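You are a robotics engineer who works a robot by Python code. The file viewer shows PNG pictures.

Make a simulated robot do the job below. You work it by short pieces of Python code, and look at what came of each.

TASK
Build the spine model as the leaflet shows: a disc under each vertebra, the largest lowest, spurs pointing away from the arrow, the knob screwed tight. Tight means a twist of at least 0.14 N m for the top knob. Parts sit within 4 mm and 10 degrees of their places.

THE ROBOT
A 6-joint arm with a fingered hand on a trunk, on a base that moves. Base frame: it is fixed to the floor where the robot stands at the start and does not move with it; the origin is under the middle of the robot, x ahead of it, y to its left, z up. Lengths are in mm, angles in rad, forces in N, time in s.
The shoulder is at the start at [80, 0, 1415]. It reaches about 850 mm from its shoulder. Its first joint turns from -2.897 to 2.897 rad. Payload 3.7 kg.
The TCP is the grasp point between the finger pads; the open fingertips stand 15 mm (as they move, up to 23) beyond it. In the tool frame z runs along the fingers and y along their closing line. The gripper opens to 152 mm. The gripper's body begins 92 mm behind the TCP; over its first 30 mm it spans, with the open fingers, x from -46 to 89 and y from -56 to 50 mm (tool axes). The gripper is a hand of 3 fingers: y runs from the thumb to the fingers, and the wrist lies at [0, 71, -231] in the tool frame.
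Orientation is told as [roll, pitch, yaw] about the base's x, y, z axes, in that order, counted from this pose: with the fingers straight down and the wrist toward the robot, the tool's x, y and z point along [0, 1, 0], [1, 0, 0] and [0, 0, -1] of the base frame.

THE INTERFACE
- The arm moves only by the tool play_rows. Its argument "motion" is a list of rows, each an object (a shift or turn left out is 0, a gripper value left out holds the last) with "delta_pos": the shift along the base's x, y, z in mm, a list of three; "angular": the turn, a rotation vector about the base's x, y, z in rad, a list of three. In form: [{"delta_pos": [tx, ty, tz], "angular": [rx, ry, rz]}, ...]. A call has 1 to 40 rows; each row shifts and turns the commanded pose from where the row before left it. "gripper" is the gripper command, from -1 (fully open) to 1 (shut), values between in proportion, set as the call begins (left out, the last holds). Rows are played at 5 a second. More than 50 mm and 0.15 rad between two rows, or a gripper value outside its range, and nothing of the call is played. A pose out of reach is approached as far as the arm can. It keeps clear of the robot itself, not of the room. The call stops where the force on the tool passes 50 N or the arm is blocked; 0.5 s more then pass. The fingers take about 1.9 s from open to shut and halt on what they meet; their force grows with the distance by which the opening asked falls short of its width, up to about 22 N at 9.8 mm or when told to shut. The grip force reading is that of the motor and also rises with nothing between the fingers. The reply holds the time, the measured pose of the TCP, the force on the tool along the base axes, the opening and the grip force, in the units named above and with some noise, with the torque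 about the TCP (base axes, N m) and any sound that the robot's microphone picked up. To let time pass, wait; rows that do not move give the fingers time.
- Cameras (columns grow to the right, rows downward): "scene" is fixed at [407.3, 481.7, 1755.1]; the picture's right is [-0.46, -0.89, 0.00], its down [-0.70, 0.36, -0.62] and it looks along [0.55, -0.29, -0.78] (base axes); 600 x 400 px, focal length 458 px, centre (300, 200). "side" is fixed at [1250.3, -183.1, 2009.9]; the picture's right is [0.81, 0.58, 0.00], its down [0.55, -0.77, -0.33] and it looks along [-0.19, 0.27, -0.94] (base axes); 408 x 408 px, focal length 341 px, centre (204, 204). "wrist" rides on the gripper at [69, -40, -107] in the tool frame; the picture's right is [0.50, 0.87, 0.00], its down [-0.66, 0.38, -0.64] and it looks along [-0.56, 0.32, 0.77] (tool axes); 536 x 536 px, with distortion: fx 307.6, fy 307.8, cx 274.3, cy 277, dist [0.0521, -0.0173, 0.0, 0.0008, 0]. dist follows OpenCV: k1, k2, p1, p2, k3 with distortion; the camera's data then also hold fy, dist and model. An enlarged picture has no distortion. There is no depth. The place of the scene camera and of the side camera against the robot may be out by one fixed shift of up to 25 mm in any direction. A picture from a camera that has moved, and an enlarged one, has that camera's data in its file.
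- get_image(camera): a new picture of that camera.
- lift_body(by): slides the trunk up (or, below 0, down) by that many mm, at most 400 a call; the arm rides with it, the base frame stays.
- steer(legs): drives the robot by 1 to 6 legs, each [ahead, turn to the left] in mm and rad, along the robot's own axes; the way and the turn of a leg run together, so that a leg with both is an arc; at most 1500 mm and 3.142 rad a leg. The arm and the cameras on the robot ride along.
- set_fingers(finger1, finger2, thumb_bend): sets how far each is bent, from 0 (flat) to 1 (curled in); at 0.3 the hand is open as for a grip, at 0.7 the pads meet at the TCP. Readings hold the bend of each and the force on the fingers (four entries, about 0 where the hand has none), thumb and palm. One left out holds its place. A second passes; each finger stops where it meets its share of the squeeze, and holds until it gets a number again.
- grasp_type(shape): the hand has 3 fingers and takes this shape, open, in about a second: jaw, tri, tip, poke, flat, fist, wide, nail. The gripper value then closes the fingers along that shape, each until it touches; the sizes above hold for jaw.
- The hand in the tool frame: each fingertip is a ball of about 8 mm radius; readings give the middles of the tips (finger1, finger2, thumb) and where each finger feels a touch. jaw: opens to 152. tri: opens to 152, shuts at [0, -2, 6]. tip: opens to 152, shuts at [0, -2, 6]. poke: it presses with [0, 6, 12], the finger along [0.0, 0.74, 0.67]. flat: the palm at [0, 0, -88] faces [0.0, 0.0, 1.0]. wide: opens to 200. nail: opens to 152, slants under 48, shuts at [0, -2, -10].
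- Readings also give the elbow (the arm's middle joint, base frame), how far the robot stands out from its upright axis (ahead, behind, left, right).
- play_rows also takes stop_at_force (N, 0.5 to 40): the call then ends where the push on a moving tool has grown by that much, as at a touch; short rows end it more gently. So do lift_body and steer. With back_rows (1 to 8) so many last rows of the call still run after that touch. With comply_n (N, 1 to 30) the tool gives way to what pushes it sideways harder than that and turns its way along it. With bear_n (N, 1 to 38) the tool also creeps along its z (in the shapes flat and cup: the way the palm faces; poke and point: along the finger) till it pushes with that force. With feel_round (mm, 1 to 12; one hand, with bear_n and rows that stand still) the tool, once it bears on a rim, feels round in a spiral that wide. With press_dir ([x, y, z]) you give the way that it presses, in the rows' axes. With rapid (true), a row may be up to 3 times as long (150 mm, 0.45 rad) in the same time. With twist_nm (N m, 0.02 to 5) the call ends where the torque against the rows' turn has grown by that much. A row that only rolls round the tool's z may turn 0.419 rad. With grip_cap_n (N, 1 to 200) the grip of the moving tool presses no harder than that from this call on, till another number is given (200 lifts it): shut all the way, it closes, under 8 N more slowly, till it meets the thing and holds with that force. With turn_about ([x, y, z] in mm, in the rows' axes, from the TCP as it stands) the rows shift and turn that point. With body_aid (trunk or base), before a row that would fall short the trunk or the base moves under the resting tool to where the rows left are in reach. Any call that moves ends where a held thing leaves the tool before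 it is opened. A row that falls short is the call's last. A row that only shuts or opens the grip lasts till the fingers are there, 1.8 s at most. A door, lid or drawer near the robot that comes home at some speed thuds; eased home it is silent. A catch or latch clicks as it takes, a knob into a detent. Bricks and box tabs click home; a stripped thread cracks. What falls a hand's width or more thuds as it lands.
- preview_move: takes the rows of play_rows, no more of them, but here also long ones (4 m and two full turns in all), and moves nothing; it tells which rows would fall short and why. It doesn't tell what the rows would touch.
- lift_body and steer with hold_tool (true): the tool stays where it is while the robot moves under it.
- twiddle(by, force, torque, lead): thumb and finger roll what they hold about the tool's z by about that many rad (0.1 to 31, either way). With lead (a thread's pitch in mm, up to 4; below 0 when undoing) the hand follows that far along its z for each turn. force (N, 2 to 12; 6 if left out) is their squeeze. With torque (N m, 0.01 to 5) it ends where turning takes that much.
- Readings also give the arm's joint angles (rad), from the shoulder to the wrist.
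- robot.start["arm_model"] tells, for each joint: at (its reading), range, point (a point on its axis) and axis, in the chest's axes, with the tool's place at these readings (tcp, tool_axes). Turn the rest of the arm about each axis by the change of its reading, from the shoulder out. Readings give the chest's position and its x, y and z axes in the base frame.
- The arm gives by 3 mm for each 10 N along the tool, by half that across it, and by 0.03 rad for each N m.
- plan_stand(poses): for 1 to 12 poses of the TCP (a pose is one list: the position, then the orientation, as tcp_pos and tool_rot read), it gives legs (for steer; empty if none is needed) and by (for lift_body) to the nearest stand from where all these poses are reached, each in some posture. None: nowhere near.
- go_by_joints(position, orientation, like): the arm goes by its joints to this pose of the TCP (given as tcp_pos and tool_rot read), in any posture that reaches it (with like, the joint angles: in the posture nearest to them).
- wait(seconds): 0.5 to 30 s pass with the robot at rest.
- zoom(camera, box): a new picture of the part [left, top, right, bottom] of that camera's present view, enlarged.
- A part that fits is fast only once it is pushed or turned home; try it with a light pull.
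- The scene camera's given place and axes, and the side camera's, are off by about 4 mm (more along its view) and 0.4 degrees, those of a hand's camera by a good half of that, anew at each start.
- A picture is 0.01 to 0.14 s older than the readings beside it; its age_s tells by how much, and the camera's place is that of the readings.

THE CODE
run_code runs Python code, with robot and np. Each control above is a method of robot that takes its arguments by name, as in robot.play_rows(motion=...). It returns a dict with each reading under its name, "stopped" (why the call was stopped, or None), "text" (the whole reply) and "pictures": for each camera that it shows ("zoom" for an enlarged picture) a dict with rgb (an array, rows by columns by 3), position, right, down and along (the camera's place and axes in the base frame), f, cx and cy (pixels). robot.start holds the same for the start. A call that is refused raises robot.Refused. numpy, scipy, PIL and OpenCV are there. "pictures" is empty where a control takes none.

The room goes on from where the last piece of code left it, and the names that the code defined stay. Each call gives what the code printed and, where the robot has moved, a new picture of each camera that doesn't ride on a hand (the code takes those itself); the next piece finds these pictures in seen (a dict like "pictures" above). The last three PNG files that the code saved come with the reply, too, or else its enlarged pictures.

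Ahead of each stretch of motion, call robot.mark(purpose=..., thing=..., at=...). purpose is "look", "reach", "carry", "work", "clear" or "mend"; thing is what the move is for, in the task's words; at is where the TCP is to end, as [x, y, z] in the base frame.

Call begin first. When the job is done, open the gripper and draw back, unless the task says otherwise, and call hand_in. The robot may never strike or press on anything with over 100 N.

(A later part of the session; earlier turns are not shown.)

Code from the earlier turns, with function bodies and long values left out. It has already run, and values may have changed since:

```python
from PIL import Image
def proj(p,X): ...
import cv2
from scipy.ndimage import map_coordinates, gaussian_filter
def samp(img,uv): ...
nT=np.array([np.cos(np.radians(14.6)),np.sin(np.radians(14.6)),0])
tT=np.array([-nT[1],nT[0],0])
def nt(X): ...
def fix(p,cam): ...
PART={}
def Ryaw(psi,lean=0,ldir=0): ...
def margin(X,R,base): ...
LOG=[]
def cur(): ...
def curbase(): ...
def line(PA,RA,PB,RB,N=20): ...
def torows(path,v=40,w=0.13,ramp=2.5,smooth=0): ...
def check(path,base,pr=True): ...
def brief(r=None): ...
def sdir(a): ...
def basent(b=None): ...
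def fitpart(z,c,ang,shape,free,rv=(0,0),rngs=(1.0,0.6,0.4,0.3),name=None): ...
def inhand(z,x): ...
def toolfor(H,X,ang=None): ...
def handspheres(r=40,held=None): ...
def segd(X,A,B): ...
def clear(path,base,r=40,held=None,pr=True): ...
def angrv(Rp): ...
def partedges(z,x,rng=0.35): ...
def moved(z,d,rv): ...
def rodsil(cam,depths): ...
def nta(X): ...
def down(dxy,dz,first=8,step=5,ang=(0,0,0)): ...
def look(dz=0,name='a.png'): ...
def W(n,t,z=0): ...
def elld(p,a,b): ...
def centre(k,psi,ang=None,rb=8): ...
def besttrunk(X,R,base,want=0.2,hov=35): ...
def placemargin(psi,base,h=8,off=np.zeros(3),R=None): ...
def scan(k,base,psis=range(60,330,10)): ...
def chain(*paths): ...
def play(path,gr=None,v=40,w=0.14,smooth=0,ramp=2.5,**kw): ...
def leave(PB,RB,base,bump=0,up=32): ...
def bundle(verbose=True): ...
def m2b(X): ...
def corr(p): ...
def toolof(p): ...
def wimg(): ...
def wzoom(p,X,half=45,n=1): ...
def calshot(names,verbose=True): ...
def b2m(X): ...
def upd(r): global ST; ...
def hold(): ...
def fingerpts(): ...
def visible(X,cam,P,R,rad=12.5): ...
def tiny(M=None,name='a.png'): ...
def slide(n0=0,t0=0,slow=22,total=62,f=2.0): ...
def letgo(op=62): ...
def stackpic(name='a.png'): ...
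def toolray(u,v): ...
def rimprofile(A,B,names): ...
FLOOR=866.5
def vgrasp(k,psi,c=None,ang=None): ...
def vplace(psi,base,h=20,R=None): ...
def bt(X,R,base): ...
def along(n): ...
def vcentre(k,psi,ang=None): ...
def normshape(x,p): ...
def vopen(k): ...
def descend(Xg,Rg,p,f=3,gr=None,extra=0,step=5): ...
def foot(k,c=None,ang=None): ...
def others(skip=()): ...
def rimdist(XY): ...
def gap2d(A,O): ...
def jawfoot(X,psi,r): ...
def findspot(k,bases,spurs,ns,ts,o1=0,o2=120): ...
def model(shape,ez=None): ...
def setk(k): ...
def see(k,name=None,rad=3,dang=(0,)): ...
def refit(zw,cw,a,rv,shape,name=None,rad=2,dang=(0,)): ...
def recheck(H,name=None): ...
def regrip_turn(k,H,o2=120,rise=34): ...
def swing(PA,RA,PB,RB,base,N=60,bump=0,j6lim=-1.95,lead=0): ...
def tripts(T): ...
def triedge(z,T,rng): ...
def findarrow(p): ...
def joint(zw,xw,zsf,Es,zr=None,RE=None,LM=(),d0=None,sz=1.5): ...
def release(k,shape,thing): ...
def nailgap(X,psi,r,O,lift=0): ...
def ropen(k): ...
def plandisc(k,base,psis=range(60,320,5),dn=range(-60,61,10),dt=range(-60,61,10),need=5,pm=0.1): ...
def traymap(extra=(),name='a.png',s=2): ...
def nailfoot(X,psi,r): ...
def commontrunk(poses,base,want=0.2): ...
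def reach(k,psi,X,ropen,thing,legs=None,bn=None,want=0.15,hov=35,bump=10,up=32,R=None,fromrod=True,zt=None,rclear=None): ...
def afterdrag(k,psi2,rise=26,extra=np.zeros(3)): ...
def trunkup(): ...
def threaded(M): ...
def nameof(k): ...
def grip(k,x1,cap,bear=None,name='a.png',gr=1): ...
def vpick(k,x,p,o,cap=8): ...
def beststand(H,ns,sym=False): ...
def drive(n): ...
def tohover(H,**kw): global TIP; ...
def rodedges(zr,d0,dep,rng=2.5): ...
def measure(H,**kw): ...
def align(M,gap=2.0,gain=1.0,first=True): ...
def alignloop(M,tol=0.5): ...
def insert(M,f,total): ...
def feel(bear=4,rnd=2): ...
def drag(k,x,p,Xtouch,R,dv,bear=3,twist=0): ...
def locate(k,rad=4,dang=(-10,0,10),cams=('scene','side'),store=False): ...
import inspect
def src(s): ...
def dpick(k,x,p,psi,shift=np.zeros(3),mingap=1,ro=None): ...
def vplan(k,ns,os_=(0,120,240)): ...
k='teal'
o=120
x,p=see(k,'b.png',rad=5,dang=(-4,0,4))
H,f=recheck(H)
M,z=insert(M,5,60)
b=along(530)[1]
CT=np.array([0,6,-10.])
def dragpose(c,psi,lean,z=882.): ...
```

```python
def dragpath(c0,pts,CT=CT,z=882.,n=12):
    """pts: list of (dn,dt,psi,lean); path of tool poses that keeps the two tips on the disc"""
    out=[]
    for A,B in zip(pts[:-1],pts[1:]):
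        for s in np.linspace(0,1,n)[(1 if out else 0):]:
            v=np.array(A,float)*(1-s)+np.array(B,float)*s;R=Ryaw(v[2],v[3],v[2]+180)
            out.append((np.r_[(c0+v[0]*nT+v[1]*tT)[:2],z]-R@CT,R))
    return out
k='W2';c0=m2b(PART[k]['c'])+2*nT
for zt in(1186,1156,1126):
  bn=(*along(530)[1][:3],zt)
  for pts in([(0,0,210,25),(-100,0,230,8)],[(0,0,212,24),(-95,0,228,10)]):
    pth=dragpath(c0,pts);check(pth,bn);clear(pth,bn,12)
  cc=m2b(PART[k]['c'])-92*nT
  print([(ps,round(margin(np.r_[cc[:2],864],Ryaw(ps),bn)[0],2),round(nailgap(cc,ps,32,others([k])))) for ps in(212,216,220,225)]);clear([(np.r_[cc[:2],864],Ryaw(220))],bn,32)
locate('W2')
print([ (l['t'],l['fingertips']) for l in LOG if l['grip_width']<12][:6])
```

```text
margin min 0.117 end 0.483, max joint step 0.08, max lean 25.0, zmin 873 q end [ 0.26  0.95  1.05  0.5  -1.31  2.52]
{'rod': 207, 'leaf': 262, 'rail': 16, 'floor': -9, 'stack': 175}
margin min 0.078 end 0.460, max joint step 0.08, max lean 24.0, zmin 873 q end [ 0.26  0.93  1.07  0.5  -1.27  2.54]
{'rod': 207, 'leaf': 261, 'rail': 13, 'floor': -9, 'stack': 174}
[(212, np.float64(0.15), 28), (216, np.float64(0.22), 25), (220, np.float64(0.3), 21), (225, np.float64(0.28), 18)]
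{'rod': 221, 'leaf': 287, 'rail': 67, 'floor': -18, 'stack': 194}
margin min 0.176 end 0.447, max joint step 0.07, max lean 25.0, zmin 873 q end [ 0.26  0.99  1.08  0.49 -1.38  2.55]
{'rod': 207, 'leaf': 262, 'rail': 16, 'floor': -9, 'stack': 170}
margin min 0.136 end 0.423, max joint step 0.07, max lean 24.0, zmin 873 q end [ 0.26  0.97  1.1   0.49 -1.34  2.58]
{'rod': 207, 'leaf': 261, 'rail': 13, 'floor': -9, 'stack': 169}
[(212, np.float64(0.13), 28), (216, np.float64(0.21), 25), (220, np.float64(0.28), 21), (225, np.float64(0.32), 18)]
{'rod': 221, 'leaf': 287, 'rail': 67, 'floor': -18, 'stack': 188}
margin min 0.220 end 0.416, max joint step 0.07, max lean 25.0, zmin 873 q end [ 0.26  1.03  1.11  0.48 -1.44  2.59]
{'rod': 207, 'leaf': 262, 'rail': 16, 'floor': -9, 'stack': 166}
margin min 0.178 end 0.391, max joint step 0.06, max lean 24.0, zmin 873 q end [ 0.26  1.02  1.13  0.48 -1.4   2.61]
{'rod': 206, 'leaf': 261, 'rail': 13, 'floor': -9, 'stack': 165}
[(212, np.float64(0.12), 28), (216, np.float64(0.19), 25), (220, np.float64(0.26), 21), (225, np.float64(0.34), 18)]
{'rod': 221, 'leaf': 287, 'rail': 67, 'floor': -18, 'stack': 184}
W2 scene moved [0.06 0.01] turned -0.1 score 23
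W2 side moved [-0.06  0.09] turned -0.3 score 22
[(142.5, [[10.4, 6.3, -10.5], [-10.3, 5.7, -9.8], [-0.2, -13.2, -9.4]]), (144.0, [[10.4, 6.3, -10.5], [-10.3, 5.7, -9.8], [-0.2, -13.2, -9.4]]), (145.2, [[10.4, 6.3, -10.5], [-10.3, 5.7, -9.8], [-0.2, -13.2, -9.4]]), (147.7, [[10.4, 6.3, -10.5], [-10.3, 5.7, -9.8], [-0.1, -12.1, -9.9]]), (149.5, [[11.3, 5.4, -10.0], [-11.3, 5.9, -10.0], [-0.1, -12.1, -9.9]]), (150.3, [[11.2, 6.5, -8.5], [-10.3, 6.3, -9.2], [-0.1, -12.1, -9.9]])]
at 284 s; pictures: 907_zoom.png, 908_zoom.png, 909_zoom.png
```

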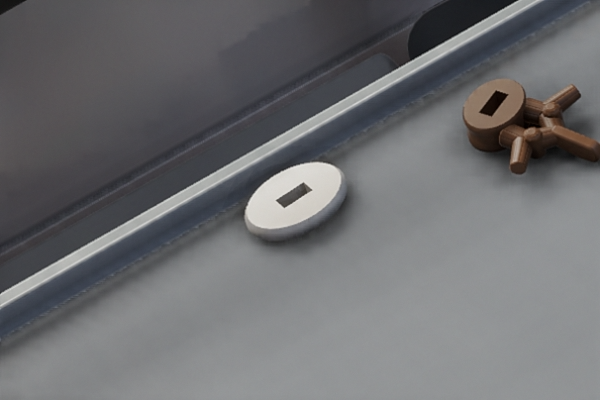

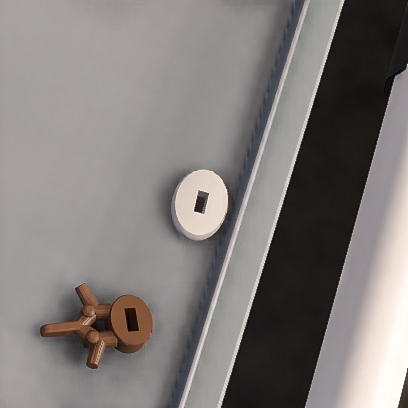

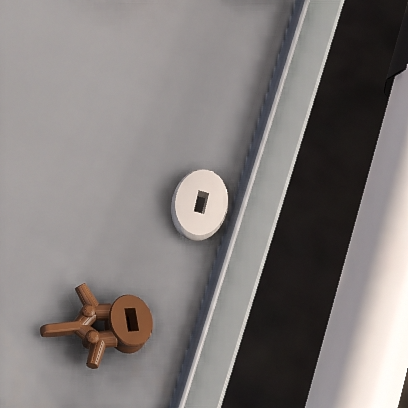

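```python
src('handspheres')
def nailspheres(r):
    return np.array([[(r+e)*np.sin(np.radians(o)),(r+e)*np.cos(np.radians(o)),z,rad] for o in(60,-60,180) for e,z,rad in((0,-10,8),(10,-16,10),(21,-20.5,10),(28,-32.5,10),(33,-44.5,10),(36,-60,12))])
def gap3(path,r,skip,pr=True):
    S=nailspheres(r);O=others(skip);g=dict(parts=1e9,rim=1e9,floor=1e9)
    for P,R in path:
        X=S[:,:3]@R.T+P;h=X[:,2]-FLOOR
        dh=np.maximum(np.hypot(X[:,None,0]-O[None,:,0],X[:,None,1]-O[None,:,1])-O[None,:,2],0);dv=np.maximum(h[:,None]-(O[None,:,3]+4*(O[None,:,3]>10)),0)
        g['parts']=min(g['parts'],(np.hypot(dh,dv)-S[:,3:4]).min());g['rim']=min(g['rim'],(np.hypot(np.maximum(rimdist(X[:,:2]),0),np.maximum(h-12,0))-S[:,3]).min());g['floor']=min(g['floor'],(h-S[:,3]).min())
    if pr:print({k:round(float(v),1) for k,v in g.items()})
    return g
pth=dragpath(c0,[(0,0,210,25),(-97,3,230,8)]);gap3(pth,12,['W2'])
bn=(*along(530)[1][:3],1156);P0,R0_=pth[0]
for back in(0,20,30,40):
    Ph=P0-back*nT+[0,0,35];print(back,round(min(clear([(Ph+[0,0,z],R0_)],(*bn[:3],bn[3]+z),12,pr=False)['rail'] for z in range(0,330,10))),round(clear(line(Ph,R0_,P0,R0_),bn,12,pr=False)['rail']))
ims=[]
for cam,box in(('scene',[0,20,300,220]),('side',[250,60,408,300])):
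    z=fix(robot.zoom(camera=cam,box=box)['pictures']['zoom'],cam);im=z['rgb'].astype(np.uint8).copy()
    for t in np.arange(-150,400,20):
        C=1415*nT+t*tT+[0,0,1014];d=C-z['position'];e=np.cross(d,tT);e/=np.linalg.norm(e)
        for s in(-24,24):
            u,v=proj(z,C+s*e);cv2.circle(im,(int(u),int(v)),2,(255,0,0),-1)
    ims.append(cv2.resize(im,(int(im.shape[1]*500/im.shape[0]),500)))
Image.fromarray(np.hstack(ims)).save('a.png')
```

```text
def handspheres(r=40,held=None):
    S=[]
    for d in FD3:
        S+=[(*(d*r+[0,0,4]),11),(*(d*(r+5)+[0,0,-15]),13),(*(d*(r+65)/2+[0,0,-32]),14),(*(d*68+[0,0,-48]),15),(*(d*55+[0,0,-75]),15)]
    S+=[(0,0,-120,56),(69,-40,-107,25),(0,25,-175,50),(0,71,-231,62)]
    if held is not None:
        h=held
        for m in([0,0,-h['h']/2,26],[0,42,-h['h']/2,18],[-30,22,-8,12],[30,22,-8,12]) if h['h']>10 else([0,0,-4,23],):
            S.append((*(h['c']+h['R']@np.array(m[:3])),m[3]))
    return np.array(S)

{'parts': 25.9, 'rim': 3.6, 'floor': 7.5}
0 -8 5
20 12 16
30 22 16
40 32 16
at 284 s; pictures: a.png
```

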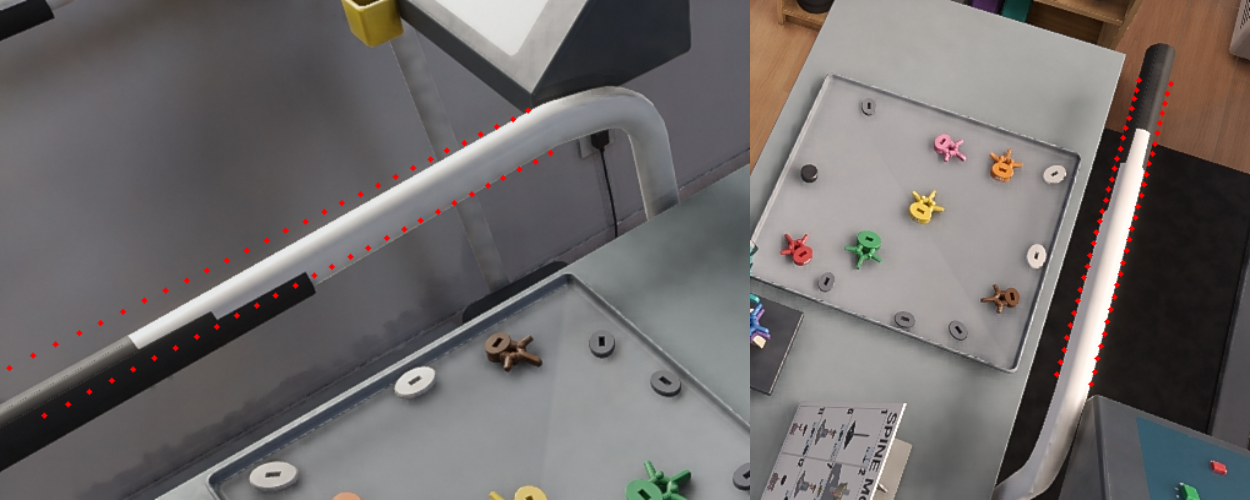

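```python
zs=fix(robot.zoom(camera='scene',box=[0,20,300,220])['pictures']['zoom'],'scene');zd=fix(robot.zoom(camera='side',box=[250,60,408,300])['pictures']['zoom'],'side')
def ray(z,u,v):
    d=z['along']+(u-z['cx'])/z['f']*z['right']+(v-z['cy'])/z['f']*z['down'];return d/np.linalg.norm(d)
def railpts(q,t): return (q[0]+q[1]*t)[:,None]*nT+t[:,None]*tT+(q[2]+q[3]*t)[:,None]*np.array([0,0,1.])
def sil(z,q,t,s):
    C=railpts(q,t);ax=C[-1]-C[0];e=np.cross(C-z['position'],ax);e/=np.linalg.norm(e,axis=1)[:,None];return C,e
tt=np.linspace(-80,330,60)
G={id(z):gaussian_filter(z['rgb'].astype(np.float32),(1,1,0)) for z in(zs,zd)}
def sc(q):
    tot=0
    for z in(zs,zd):
        C,e=sil(z,q,tt,1)
        for s in(-1,1):
            a=samp(G[id(z)],proj(z,C+s*(q[4]+1.5)*e));b_=samp(G[id(z)],proj(z,C+s*(q[4]-1.5)*e));tot+=(np.linalg.norm(a-b_,axis=1)**.5).mean()
    return -tot
from scipy.optimize import differential_evolution
rs=differential_evolution(sc,[(1395,1440),(-.08,.08),(985,1030),(-.16,0),(16,27)],seed=1,popsize=25,maxiter=120,tol=1e-4);RAIL=rs.x;print(RAIL,rs.fun)
ims=[]
for z in(zs,zd):
    im=z['rgb'].astype(np.uint8).copy();C,e=sil(z,RAIL,tt[::3],1)
    for s in(-1,1):
        for u,v in proj(z,C+s*RAIL[4]*e):cv2.circle(im,(int(u),int(v)),1,(255,0,0),-1)
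    ims.append(cv2.resize(im,(int(im.shape[1]*500/im.shape[0]),500)))
Image.fromarray(np.hstack(ims)).save('a.png')
```

```text
[1417.38    0.01 1005.27   -0.07   21.9 ] -35.73475646972656
at 284 s; pictures: a.png
```

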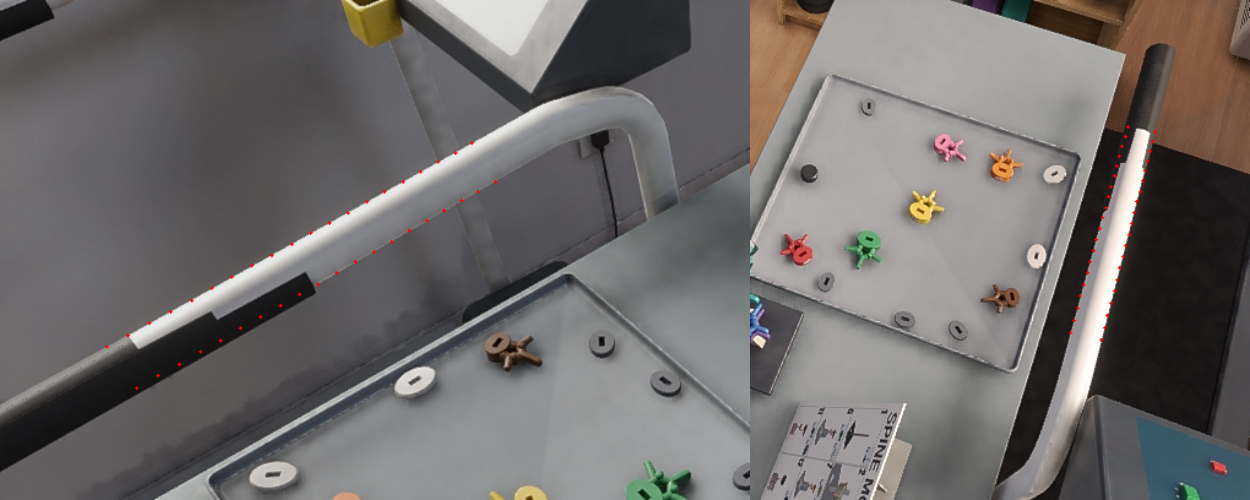

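```python
s_=inspect.getsource(clear).replace("segd(X,1415*nT-150*tT+[0,0,1014],1415*nT+500*tT+[0,0,1014])-rad-24","segd(X,RA_,RB_)-rad-24")
RA_,RB_=[m2b(v) for v in railpts(RAIL,np.array([-150.,500.]))];exec(s_,globals());print(nt(RA_),nt(RB_))
PTS=[(0,0,210,25),(-97,3,230,8)];pth=dragpath(c0,PTS);P0,R0_=pth[0];L,bn=along(530);bn=(*bn[:3],1156)
Ph=P0-35*nT
c1=min(clear([(Ph+[0,0,35+z],R0_)],(*bn[:3],bn[3]+z),12,pr=False)['rail'] for z in range(0,330,10));c2=clear(line(Ph+[0,0,35],R0_,P0+[0,0,8],R0_),bn,12,pr=False)['rail'];print(c1,c2);assert min(c1,c2)>8
release('teal','nail','teal vertebra')
reach('W2',210,Ph,12,'white disc',legs=[[float(L),0]],bn=bn,R=R0_,zt=1156)
x,p=see('W2','b.png',rad=6);stackpic();hold()
```

```text
[1412.85 -163.42 1018.11] [1421.05  486.62  976.22]
27.56321659382691 12.470784000583379
t 284.7 stop None tcp [ 942.7   -4.8 1119.4] psi 135.5 lean [-0.31 -1.22] F [0.2, 0.4, -0.2] w 144.1 gf 0.0 ff [0.0, 0.0, 0.0, 0.1, 0.0, 0.0] q [0.632, 0.651, 0.0, 1.539, -0.377, -1.564, -2.649] chest [355.6, 89.9, 1476.5]
  >> heard: thud
margin min 0.057 end 0.164, max joint step 0.15, max lean 58.9, zmin 1119 q end [ 0.23  0.97  1.12  0.32 -0.99  2.84]
0 10 {'rod': 18, 'leaf': 186, 'rail': 295, 'floor': 311, 'stack': 173}
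drive {'rod': 247, 'leaf': 301, 'rail': 210, 'floor': 347, 'stack': 338}
Traceback (most recent call last):
  File "code115", line 8, in <module>
    reach('W2',210,Ph,12,'white disc',legs=[[float(L),0]],bn=bn,R=R0_,zt=1156)
    ~~~~~^^^^^^^^^^^^^^^^^^^^^^^^^^^^^^^^^^^^^^^^^^^^^^^^^^^^^^^^^^^^^^^^^^^^^
  File "code83", line 28, in reach
    c2={k:round(min(q[k] for q in pp)) for k in pp[0]};print('drive',c2);assert min(c2.values())>15 and np.abs(p0-bn[:3]).max()<1
                                                                                ^^^^^^^^^^^^^^^^^^^^^^^^^^^^^^^^^^^^^^^^^^^^^^^^^
AssertionError
at 285 s; pictures: scene, side
```

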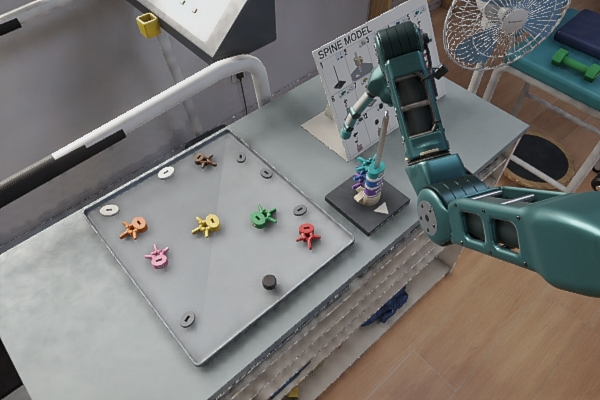

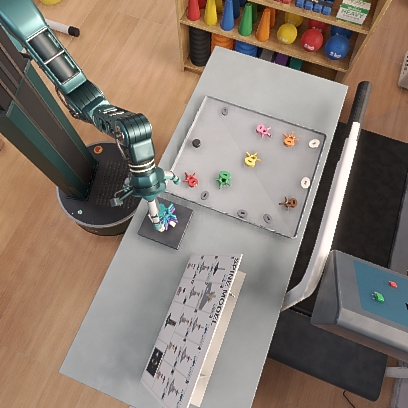

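```python
L,bn=along(530);bn=(*bn[:3],1146);ang=PART['W2']['ang']
for dn,dt in((-100,0),(-100,-20),(-108,-20),(-108,-30),(-115,-30)):
    cc=m2b(PART['W2']['c'])+dn*nT+dt*tT
    print(dn,dt,[(ps,round(margin(np.r_[(cc+centre('W2',ps)[0])[:2],864],Ryaw(ps),bn)[0],2),round(nailgap(cc+centre('W2',ps)[0],ps,32,others(['W2'])))) for ps in(134,138,142,146,150)])
for PTS in([(0,0,180,25),(-113,-20,180,8)],[(0,0,178,26),(-113,-20,178,8)],[(0,0,182,25),(-113,-20,180,8)]):
    pth=dragpath(c0,PTS);check(pth,bn);gap3(pth,12,['W2']);clear(pth,bn,12);P0,R0_=pth[0];print(check(line(P0-35*nT+[0,0,35],R0_,P0,R0_),bn,False))
```

```text
-100 0 [(134, np.float64(0.05), 14), (138, np.float64(0.1), 15), (142, np.float64(0.14), 18), (146, np.float64(0.18), 21), (150, np.float64(0.22), 25)]
-100 -20 [(134, np.float64(0.08), -2), (138, np.float64(0.12), -3), (142, np.float64(0.17), -2), (146, np.float64(0.21), 1), (150, np.float64(0.25), 5)]
-108 -20 [(134, np.float64(0.16), 6), (138, np.float64(0.2), 4), (142, np.float64(0.24), 3), (146, np.float64(0.29), 4), (150, np.float64(0.33), 6)]
-108 -30 [(134, np.float64(0.17), 6), (138, np.float64(0.21), 2), (142, np.float64(0.25), -2), (146, np.float64(0.3), -3), (150, np.float64(0.34), -3)]
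-115 -30 [(134, np.float64(0.24), 12), (138, np.float64(0.28), 9), (142, np.float64(0.32), 5), (146, np.float64(0.37), 3), (150, np.float64(0.41), 2)]
margin min 0.120 end 0.120, max joint step 0.09, max lean 25.0, zmin 873 q end [ 0.14  0.91  1.29 -0.24 -1.4  -2.88]
{'parts': 32.0, 'rim': 3.6, 'floor': 7.5}
{'rod': 239, 'leaf': 284, 'rail': 25, 'floor': -9, 'stack': 197}
0.15940491047018213
margin min 0.154 end 0.154, max joint step 0.09, max lean 26.0, zmin 873 q end [ 0.14  0.92  1.28 -0.27 -1.4  -2.85]
{'parts': 33.2, 'rim': 4.0, 'floor': 7.5}
{'rod': 241, 'leaf': 282, 'rail': 25, 'floor': -9, 'stack': 198}
0.162139430364183
margin min 0.120 end 0.120, max joint step 0.08, max lean 25.0, zmin 873 q end [ 0.14  0.91  1.29 -0.24 -1.4  -2.88]
{'parts': 31.3, 'rim': 3.6, 'floor': 7.5}
{'rod': 239, 'leaf': 284, 'rail': 24, 'floor': -9, 'stack': 197}
0.1773589059337428
at 285 s; pictures: none, as the robot has not moved
```

```python
PTS=[(0,0,178,26),(-114,3,176,8)];pth=dragpath(c0,PTS);P0,R0_=pth[0];L,bn=along(529);bn=(*bn[:3],1146);Ph=P0-33*nT
assert check(pth,bn)>0.1
c1=min(clear([(Ph+[0,0,35+z],R0_)],(*bn[:3],bn[3]+z),12,pr=False)['rail'] for z in range(0,330,10));c2=clear(line(Ph+[0,0,35],R0_,P0+[0,0,8],R0_),bn,12,pr=False)['rail'];print(c1,c2);assert min(c1,c2)>8
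reach('W2',178,Ph,12,'white disc',legs=[[float(L),0]],bn=bn,R=R0_,zt=1146)
x,p=see('W2','b.png',rad=6);stackpic();hold()
```

```text
margin min 0.152 end 0.225, max joint step 0.08, max lean 26.0, zmin 873 q end [ 0.09  0.93  1.26 -0.33 -1.41 -2.78]
26.606682972835785 17.888211595654738
margin min 0.257 end 0.299, max joint step 0.02, max lean 26.0, zmin 1119 q end [ 0.07  1.    1.08 -0.46 -1.01 -2.7 ]
0 10 {'rod': 17, 'leaf': 181, 'rail': 300, 'floor': 312, 'stack': 173}
drive {'rod': 292, 'leaf': 333, 'rail': 220, 'floor': 357, 'stack': 358}
t 288.0 stop None tcp [1100.7  331.2 1242.8] psi 178.3 lean [ -0.94 -25.77] F [0.3, 0.3, 0.1] w 8.7 gf 0.1 ff [0.0, 0.1, 0.0, 0.1, 0.1, 0.0] q [0.072, 1.005, 0.0, 1.077, -0.454, -1.018, -2.712] chest [354.0, 89.0, 1476.2]
base [527.81  32.4   26.53] None
t 294.1 stop None tcp [1253.4  405.7  915.4] psi 178.4 lean [ -0.89 -25.88] F [0.0, 0.0, -0.5] w 8.6 gf 0.0 ff [0.0, 0.1, 0.1, 0.0, 0.1, 0.0] q [0.072, 1.005, 0.0, 1.075, -0.456, -1.016, -2.71] chest [506.9, 165.3, 1147.2]
hover error [2.97 2.43 4.76] base [532.2   32.19  26.53] margin 0.34
W2 seen [-0.35 -0.1   0.  ] ang -0.1 shape [21.9  15.42 14.6   6.57] score 32 fit 0.97
   w 8.6 ff [0.0, 0.1, 0.1, 0.0, 0.1, 0.0] tips [[11.1, 6.6, -9.6], [-11.3, 6.4, -10.1], [-0.4, -11.9, -9.6]] touch None
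at 294 s; pictures: scene, side, b.png, a.png
```

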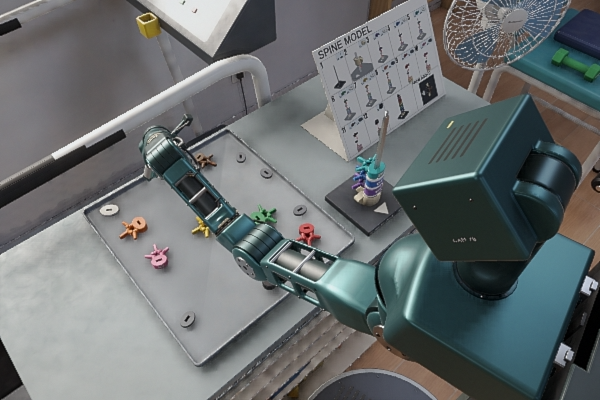

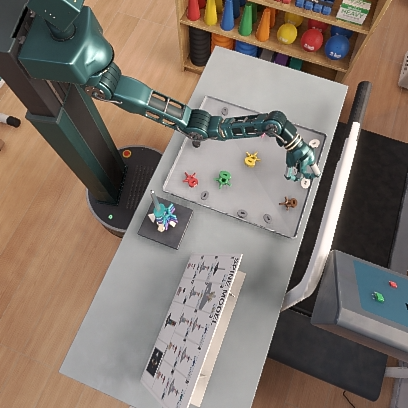

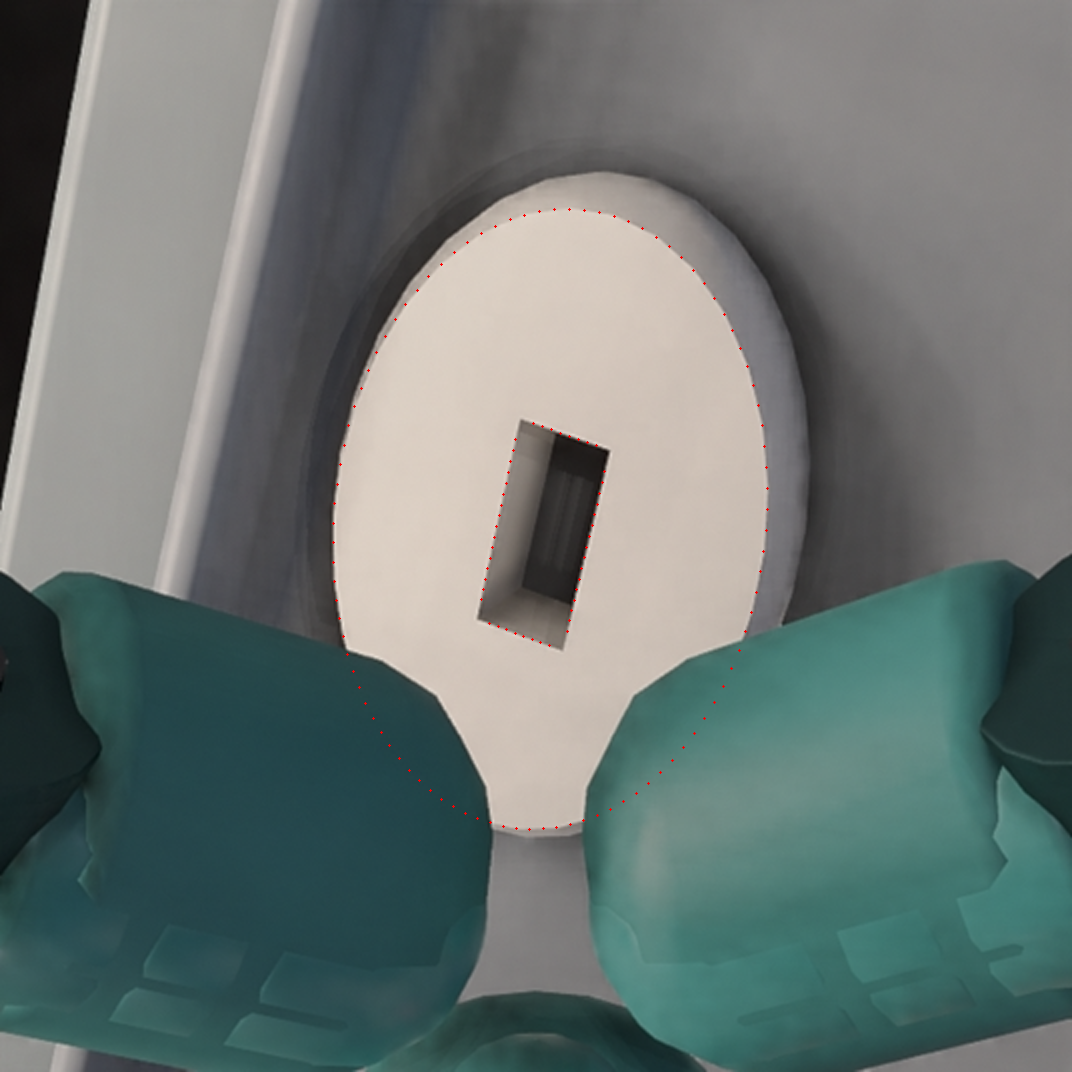

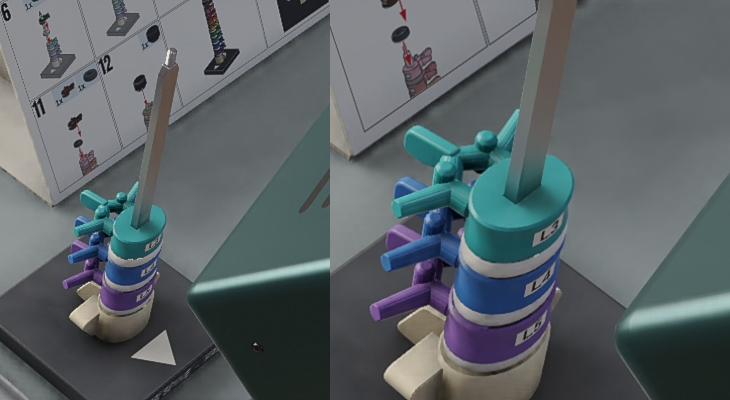

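```python
def rake(k,x,p,PTS,off,CT=CT,bear=2.5,v=17,z=882.,r=12):
    c0=x[:3]+off;pth=dragpath(c0,PTS,CT,z);b=curbase();assert check(pth,b)>0.05;g=gap3(pth,r,[k]);assert g['parts']>2 and g['rim']>1
    P,R=toolof(p);P0,R0_=pth[0]
    rows=torows(line(P,R,P0+[0,0,7],R0_),v=6,ramp=1)+[dict(delta_pos=[0,0,-3.5])]*4
    r_=upd(robot.play_rows(motion=rows,stop_at_force=1.5));brief();hold();print('touch at',cur()[0]-P0);assert r_['stopped'] and abs(cur()[0][2]-P0[2])<4 and np.linalg.norm((cur()[0]-P0)[:2])<4
    P1,R1=cur();robot.mark(purpose='work',thing=nameof(k)+' (slide it clear of the rim, into reach)',at=np.round(pth[-1][0]).tolist())
    rows=[dict(delta_pos=[0,0,0.])]+torows(pth,v=v,w=0.1,ramp=1.5)
    r_=upd(robot.play_rows(motion=rows,bear_n=bear,press_dir=[0,0,-1]));brief();hold();P2,R2=cur();d=(P2+R2@CT-P1-R1@CT);print('tips went',nt(d),len(rows),'rows');d[2]=0
    PART[k]['c']=np.r_[b2m(x[:3]+d*(1-6/np.linalg.norm(d)))[:2],PART[k]['c'][2]];PART[k]['ang']=x[3]+PTS[-1][2]-PTS[0][2]
rake('W2',x,p,PTS,2*nT)
p=wimg();Image.fromarray(wzoom(p,m2b(PART['W2']['c']),110)['rgb'].astype(np.uint8)).save('a.png')
```

```text
margin min 0.186 end 0.220, max joint step 0.08, max lean 26.0, zmin 873 q end [ 0.09  0.91  1.28 -0.33 -1.42 -2.78]
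{'parts': 39.3, 'rim': 4.1, 'floor': 7.5}
t 297.3 stop stopped in row 13: the force on the tool changed by as much as was asked; the commanded pose now lies on the row's line, as far along as the tool got tcp [1281.8  411.   875.3] psi 178.4 lean [ -0.83 -25.83] F [0.5, 0.9, 1.2] w 7.9 gf 0.1 ff [0.5, 0.7, 0.0, 0.1, 0.0, 0.0] q [0.084, 1.087, 0.0, 0.74, -0.539, -0.789, -2.569] chest [506.9, 165.3, 1147.1]
   w 7.9 ff [0.5, 0.7, 0.0, 0.1, 0.0, 0.0] tips [[10.0, 5.1, -10.4], [-10.0, 5.8, -10.3], [-0.4, -11.9, -9.6]] touch [[9.8, 12.4, -1.6], [-9.9, 11.7, -1.9], None]
touch at [-0.21 -0.49 -0.34]
t 299.8 stop None tcp [1169.2  384.4  872.7] psi 176.1 lean [-0.62 -8.34] F [0.1, 0.1, 1.4] w 8.9 gf 0.1 ff [0.6, 1.0, 0.0, 0.0, 0.0, 0.0] q [0.089, 0.909, 0.0, 1.286, -0.33, -1.412, -2.784] chest [506.8, 165.2, 1147.2]
   w 8.9 ff [0.6, 1.0, 0.0, 0.0, 0.0, 0.0] tips [[10.2, 6.0, -10.4], [-11.5, 5.8, -9.7], [-0.4, -11.9, -9.6]] touch [[10.6, 12.1, -2.4], [-10.9, 11.9, -3.1], None]
tips went [-113.31    2.25    0.04] 10 rows
at 300 s; pictures: scene, side, a.png
```

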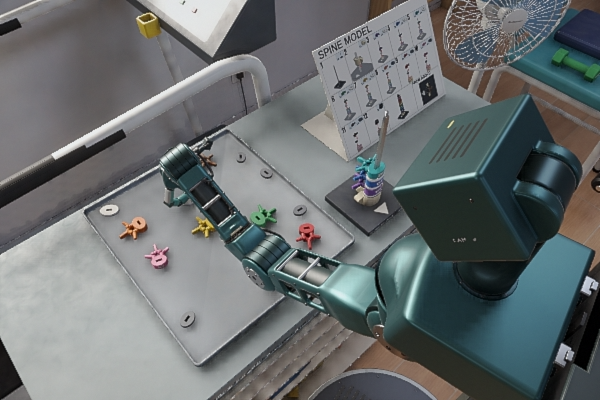

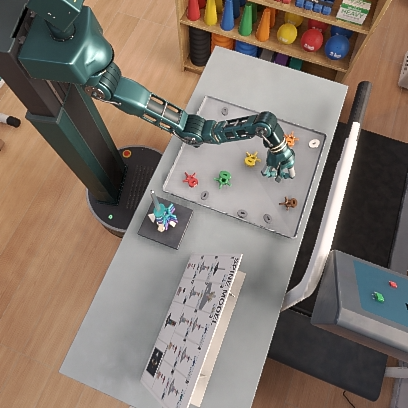

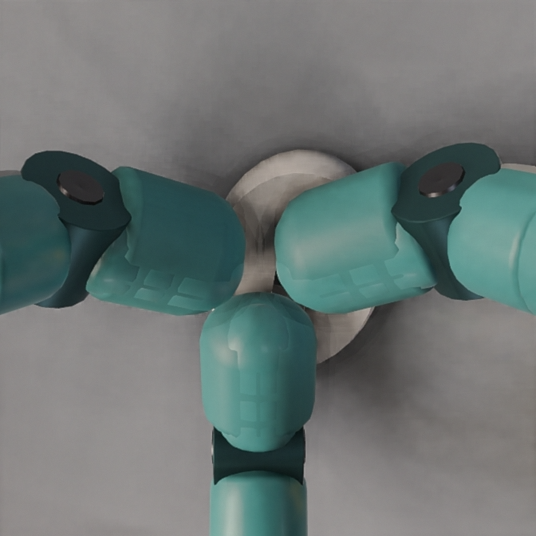

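```python
k='W2';PART[k]['c']=PART[k]['c']-3*nT
afterdrag(k,138);x,p=see(k,'b.png',rad=9,dang=(-10,-5,0,5,10));print(nt(b2m(x[:3])),x[3])
```

```text
margin min 0.208 end 0.238, max joint step 0.02, max lean 8.4, zmin 876 q end [ 0.05  1.19  0.8  -0.63 -1.64 -2.16]
t 302.4 stop None tcp [1164.5  384.7  899. ] psi 138.0 lean [0.06 0.41] F [0.2, -0.6, -0.8] w 48.0 gf 0.2 ff [0.0, 0.0, 0.0, 0.0, 0.0, 0.1] q [0.056, 1.194, 0.0, 0.803, -0.625, -1.649, -2.164] chest [507.0, 165.4, 1147.2]
W2 seen [-1.48  1.25  0.  ] ang 2.9 shape [21.79 15.33 14.51  6.52] score 33 fit 0.95
[1224.5    94.89  867.95] 18.97602150412156
at 302 s; pictures: scene, side, b.png
```

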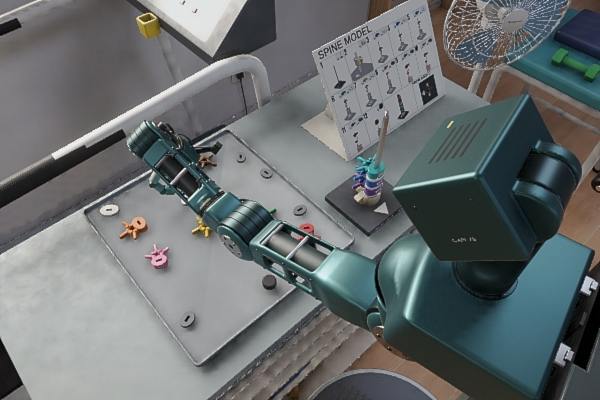

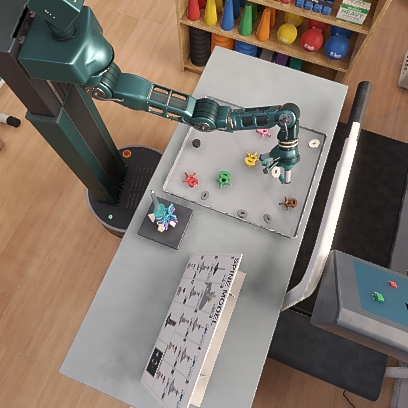

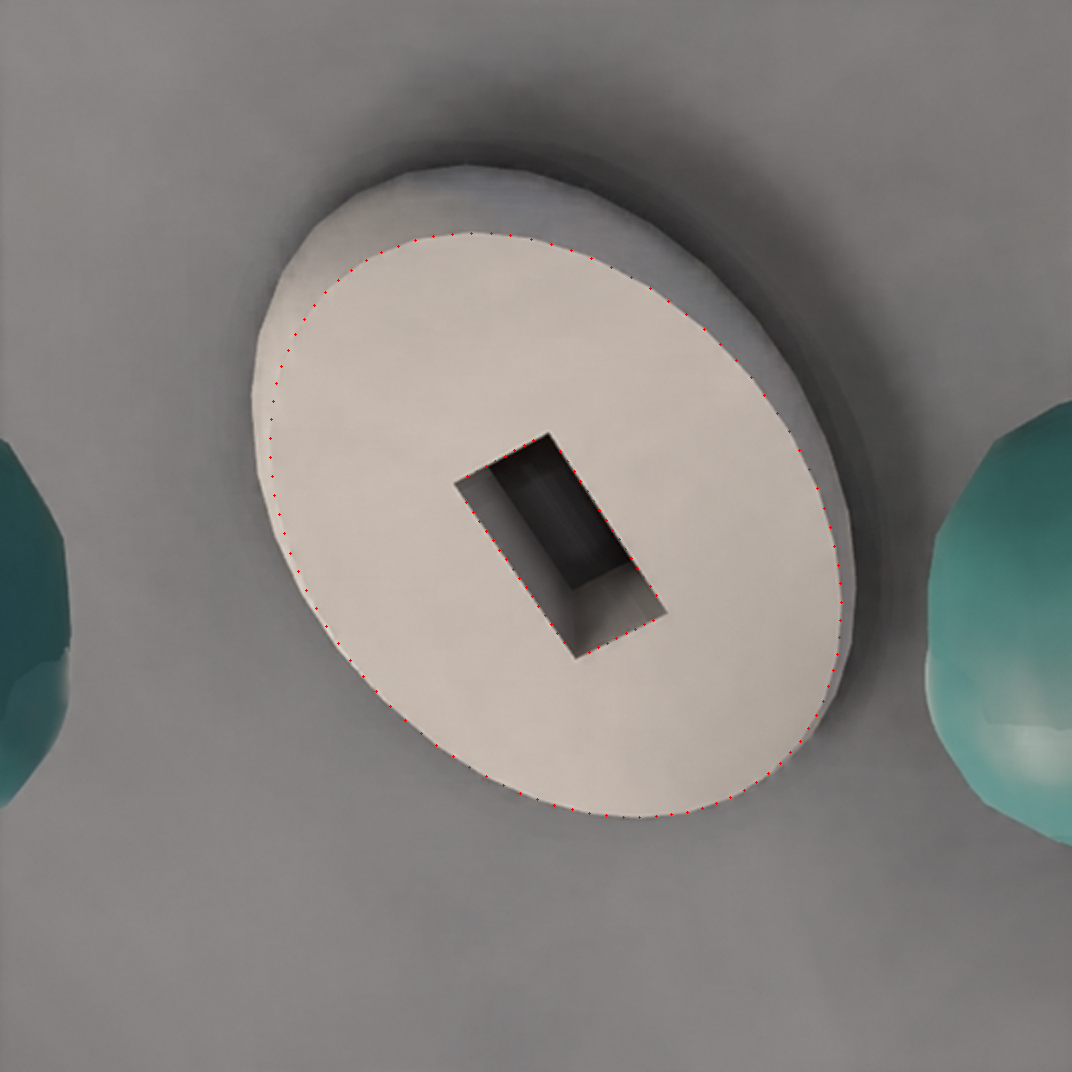

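```python
H=dpick(k,x,p,139);trunkup();drive(320);H,f=recheck(H);hold();assert f>0.8
tohover(H,sym=True);M=measure(H);tiny(M)
```

```text
gap 14.4 margin 0.24
t 304.9 stop stopped in row 9: the force on the tool changed by as much as was asked; the commanded pose now lies on the row's line, as far along as the tool got tcp [1163.   387.7  863.6] psi 139.0 lean [ 0.1  -0.24] F [0.4, -0.7, -0.1] w 48.1 gf 0.1 ff [0.3, 0.0, 0.0, 0.1, 0.1, 0.0] q [0.052, 1.122, 0.0, 0.822, -0.618, -1.592, -2.14] chest [506.9, 165.4, 1147.1]
   w 48.1 ff [0.3, 0.0, 0.0, 0.1, 0.1, 0.0] tips [[28.3, 16.5, -10.5], [-28.1, 15.8, -10.7], [-0.3, -32.3, -9.0]] touch [[24.0, 12.3, -2.2], None, None]
W2 seen [-0.16 -1.54  0.  ] ang -0.0 shape [21.94 15.41 14.62  6.57] score 35 fit 0.97
t 306.1 stop None tcp [1164.   387.1  862.6] psi 139.0 lean [ 0.18 -0.31] F [-0.5, -0.3, 2.9] w 35.1 gf 4.3 ff [4.1, 3.7, 0.1, 0.0, 2.6, 0.0] q [0.052, 1.121, 0.0, 0.822, -0.618, -1.588, -2.138] chest [506.7, 165.2, 1147.2]
   w 35.1 ff [4.1, 3.7, 0.1, 0.0, 2.6, 0.0] tips [[22.2, 13.2, -10.7], [-21.9, 13.4, -9.6], [0.6, -25.7, -10.4]] touch [[16.6, 10.3, -9.3], [-16.0, 11.6, -9.4], [1.3, -19.9, -7.9]]
moved [-0.79  0.54  0.82] turned 0.1 tilt [0.08 0.2 ] fit 0.96 0.014 in hand [ 1.21  1.78 -8.77]
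   w 35.4 ff [3.3, 3.3, 0.0, 0.0, 2.1, 0.2] tips [[22.3, 12.6, -10.1], [-21.7, 13.4, -10.7], [0.3, -24.8, -10.9]] touch [[16.0, 8.7, -10.4], [-15.8, 10.5, -9.0], [2.3, -19.5, -9.9]]
slip [-0.01  0.11  0.15] [ 0.35 -0.7  -0.02] fit 0.96 0.016
base [324.8  -11.44  26.96] None
slip [-0.04  0.07 -0.15] [0.18 0.32 0.13] fit 0.95 0.015
   w 35.1 ff [3.1, 2.6, 0.1, 0.0, 2.3, 0.0] tips [[21.9, 12.8, -11.3], [-21.7, 13.4, -10.7], [0.3, -24.8, -10.9]] touch [[16.9, 9.9, -9.7], [-15.7, 11.1, -10.3], [0.8, -19.0, -10.1]]
place psi 135 margin 0.39
margin min 0.265 end 0.345, max joint step 0.01, max lean 0.3, zmin 1189 q end [ 0.59  0.87  1.38 -0.41 -1.66 -2.63]
0 10 {'rod': 7, 'leaf': 231, 'rail': 402, 'floor': 304, 'stack': 164} 30
t 317.6 stop None tcp [ 944.4    0.6 1167.8] psi 134.5 lean [0.2  0.12] F [-0.4, 0.5, 0.8] w 35.1 gf 4.6 ff [3.5, 3.0, 0.1, 0.0, 2.4, 0.0] q [0.586, 0.833, 0.0, 1.37, -0.412, -1.621, -2.609] chest [318.8, 71.5, 1476.9]
err [ 1.46  2.85 -0.79]
fit 0.94 0.014 slip [ 0.15 -0.17 -0.13] rodpts 21 marks ['W1', 'D1', 'brown']
wrist bottom [0.96 0.66 7.14] yaw err -0.1 tilt [-0.01  0.34] | cam [ 0.89 -1.55 -0.14] rms 0.98 sd [0.12 0.39 0.82]
both (106) bottom [1.12 0.94 8.65] yaw err -0.1 tilt [-0.14  0.43] | cam [ 1.2  -1.05  1.53] rms 0.75 sd [0.09 0.11 0.11]
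   arrow [-2.69  0.6 ]
at 318 s; pictures: scene, side, a.png
```

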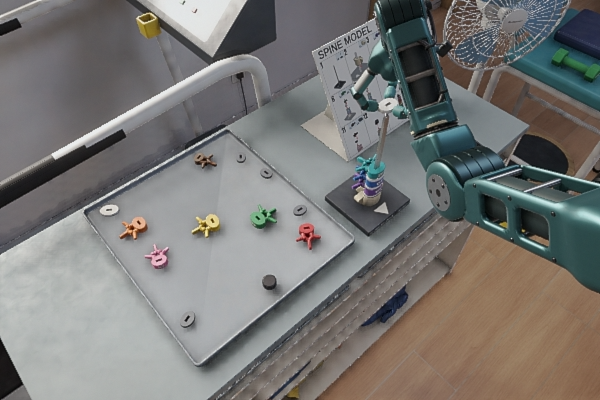

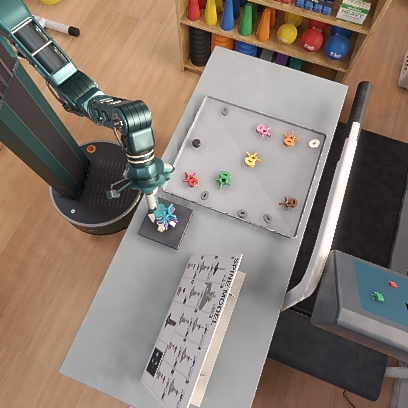

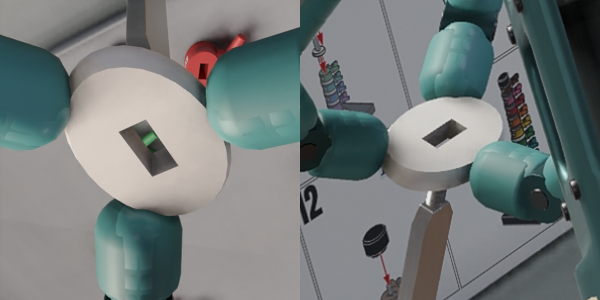

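```python
M,z=insert(M,2,40)
vplan('green',(310,318,325,335),(240,));locate('green')
b=curbase();ro,c_=vopen('green');a=PART['green']['ang'];X=vgrasp('green',0)+c_*sdir(a);print([(z_,round(margin(X,Ryaw(a+240),(*b[:3],z_))[0],2)) for z_ in(1186,1156,1126,1100)])
tiny(M)
```

```text
fit 0.96 0.012 slip [-0.12  0.   -0.17] rodpts 20 marks ['W1', 'D1', 'brown']
wrist bottom [-0.89  0.89  0.23] yaw err -0.1 tilt [0.2  0.64] | cam [ 0.65 -1.46 -0.72] rms 0.92 sd [0.12 0.38 0.85]
both (105) bottom [-0.75  1.13  1.7 ] yaw err -0.2 tilt [0.07 0.71] | cam [ 0.94 -1.02  0.91] rms 0.70 sd [0.09 0.11 0.11]
   arrow [-2.18  0.9 ]
fit 0.95 0.016 slip [0.05 0.03 0.15] rodpts 19 marks ['W1', 'D1', 'brown']
wrist bottom [ 0.39 -0.32 -0.36] yaw err -0.0 tilt [0.47 0.01] | cam [-0.77 -1.32 -0.54] rms 0.93 sd [0.12 0.39 0.85]
both (95) bottom [ 0.45 -0.25  0.85] yaw err -0.1 tilt [0.33 0.1 ] | cam [-0.59 -1.08  0.75] rms 0.70 sd [0.09 0.11 0.11]
   arrow [-0.3   0.81]
t 321.9 stop stopped in row 10: the force on the tool changed by as much as was asked; the commanded pose now lies on the row's line, as far along as the tool got tcp [ 942.9   -1.2 1143. ] psi 134.5 lean [0.33 0.16] F [2.3, -0.3, -0.2] w 35.0 gf 4.9 ff [3.2, 3.3, 0.0, 0.0, 3.3, 0.1] q [0.59, 0.792, 0.0, 1.354, -0.408, -1.569, -2.588] chest [319.1, 70.7, 1477.2]
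went down 16.9
   w 35.0 ff [3.2, 3.3, 0.0, 0.0, 3.3, 0.1] tips [[21.9, 12.8, -11.3], [-22.3, 12.9, -10.3], [0.3, -24.8, -10.9]] touch [[15.5, 9.1, -9.6], [-15.4, 10.9, -9.2], [1.7, -18.9, -9.2]]
underside now 16.0 below the tip
fit 0.91 0.016 slip [-0.21 -0.13  0.35] rodpts 14 marks ['W1', 'D1', 'D2', 'brown']
wrist bottom [ -0.22   0.28 -17.61] yaw err -0.2 tilt [ 0.03 -0.12] | cam [ 0.39 -1.37 -0.63] rms 1.16 sd [0.12 0.34 0.72]
both (106) bottom [ -0.15   0.3  -16.28] yaw err -0.2 tilt [-0.12 -0.  ] | cam [ 0.63 -1.17  0.79] rms 0.88 sd [0.09 0.11 0.11]
   arrow [-1.69  0.96]
green ro 35.5 gap 46 rim 107
o 240 psi 163:  310: 0.01@1156/0.11 318: 0.09@1156/0.08 325: 0.16@1156/0.06 335: 0.26@1156/0.03
green scene moved [ 0.07 -0.07] turned 0.3 score 22
green side moved [-0.08  0.02] turned -0.3 score 18
[(1186, np.float64(0.14)), (1156, np.float64(0.17)), (1126, np.float64(0.19)), (1100, np.float64(0.19))]
at 322 s; pictures: scene, side, a.png
```

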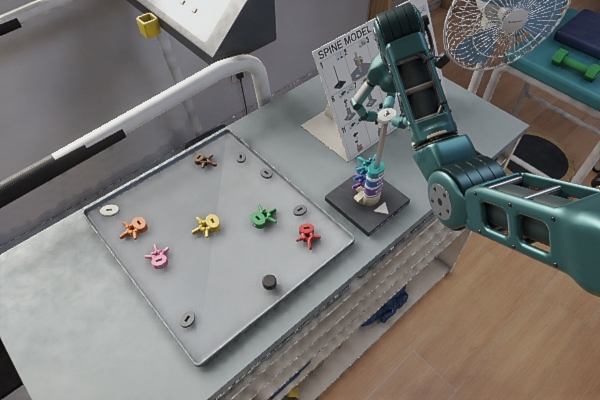

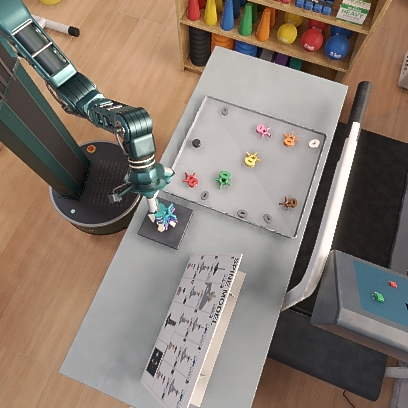

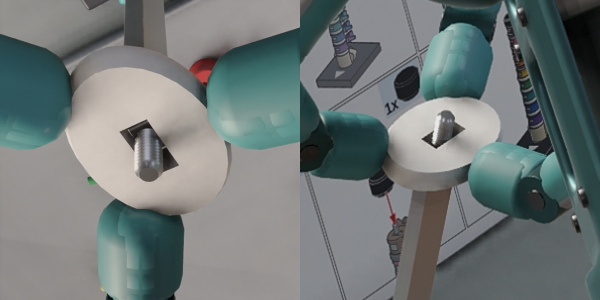

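```python
r=slide(0.5,0,slow=8,total=24,f=4);hold()
```

```text
t 324.0 stop None tcp [ 943.1   -2.2 1119.9] psi 134.5 lean [ 0.36 -0.04] F [1.0, 0.5, 0.4] w 35.2 gf 4.8 ff [3.0, 2.6, 0.1, 0.1, 1.7, 0.1] q [0.59, 0.764, 0.0, 1.314, -0.408, -1.506, -2.562] chest [319.7, 70.6, 1477.6]
went down 23.1
   w 35.2 ff [3.0, 2.6, 0.1, 0.1, 1.7, 0.1] tips [[21.9, 12.8, -11.3], [-22.3, 12.9, -10.3], [-0.7, -25.3, -10.4]] touch [[15.9, 8.8, -11.3], [-16.4, 11.1, -10.0], [3.0, -19.0, -10.7]]
at 324 s; pictures: scene, side
```

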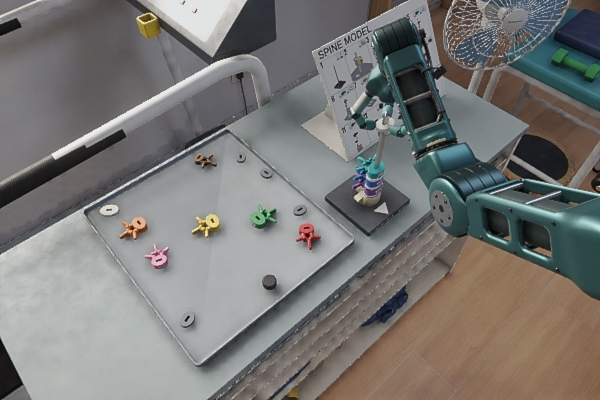

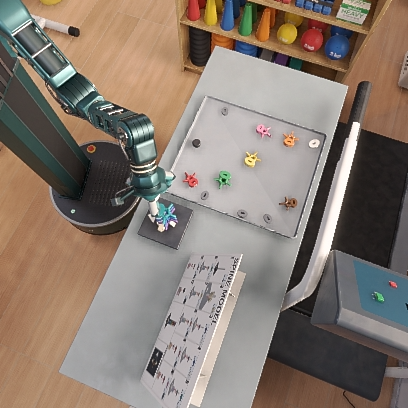

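```python
def lowcheck(X,R,bn,zt,r):
    cs=[clear([(X+[0,0,35+z],R)],(*bn[:3],zt+z),r,pr=False) for z in np.linspace(0,1477-zt,12)]
    c={q:round(min(v[q] for v in cs)) for q in cs[0]};print('down',c);assert min(c.values())>12
k='green';o=240;ro,c_=vopen(k);a=PART[k]['ang'];X=vgrasp(k,0)+c_*sdir(a)
lowcheck(X,Ryaw(a+o),curbase(),1176,ro)
release('W2','jaw','white disc')
reach(k,a+o,X,ro,nameof(k),zt=1176)
x,p=see(k,'b.png',rad=5,dang=(-4,0,4));stackpic()
```

```text
down {'rod': 188, 'leaf': 220, 'rail': 266, 'floor': 37, 'stack': 142}
t 324.9 stop None tcp [ 943.1   -2.5 1120. ] psi 134.5 lean [ 0.36 -0.04] F [-0.2, -0.5, 0.0] w 144.1 gf 0.1 ff [0.1, 0.0, 0.1, 0.1, 0.1, 0.0] q [0.59, 0.764, 0.0, 1.314, -0.408, -1.506, -2.562] chest [319.7, 70.4, 1477.6]
margin min 0.187 end 0.187, max joint step 0.02, max lean 0.4, zmin 1120 q end [ 0.15  1.2   0.74 -0.39 -1.36 -2.56]
0 10 {'rod': 27, 'leaf': 205, 'rail': 342, 'floor': 313, 'stack': 166}
t 327.9 stop None tcp [1017.5  272.6 1222.5] psi 163.2 lean [-0.18 -0.01] F [-0.8, 0.5, 0.4] w 54.8 gf 0.0 ff [0.0, 0.1, 0.1, 0.1, 0.0, 0.1] q [0.15, 1.222, 0.0, 0.712, -0.394, -1.349, -2.557] chest [319.6, 70.3, 1477.6]
t 332.2 stop None tcp [1018.2  271.   922. ] psi 163.2 lean [-0.18 -0.01] F [0.3, -0.2, 0.5] w 54.8 gf 0.1 ff [0.0, 0.1, 0.1, 0.1, 0.1, 0.1] q [0.15, 1.223, 0.0, 0.714, -0.394, -1.353, -2.557] chest [319.2, 71.1, 1174.3]
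hover error [1.21 1.2  3.5 ] base [326.81 -11.66  26.97] margin 0.16
green seen [-1.26  1.17  0.  ] ang 0.1 shape [21.77 15.79 14.58  6.62] score 25 fit 0.97
at 332 s; pictures: scene, side, b.png, a.png
```

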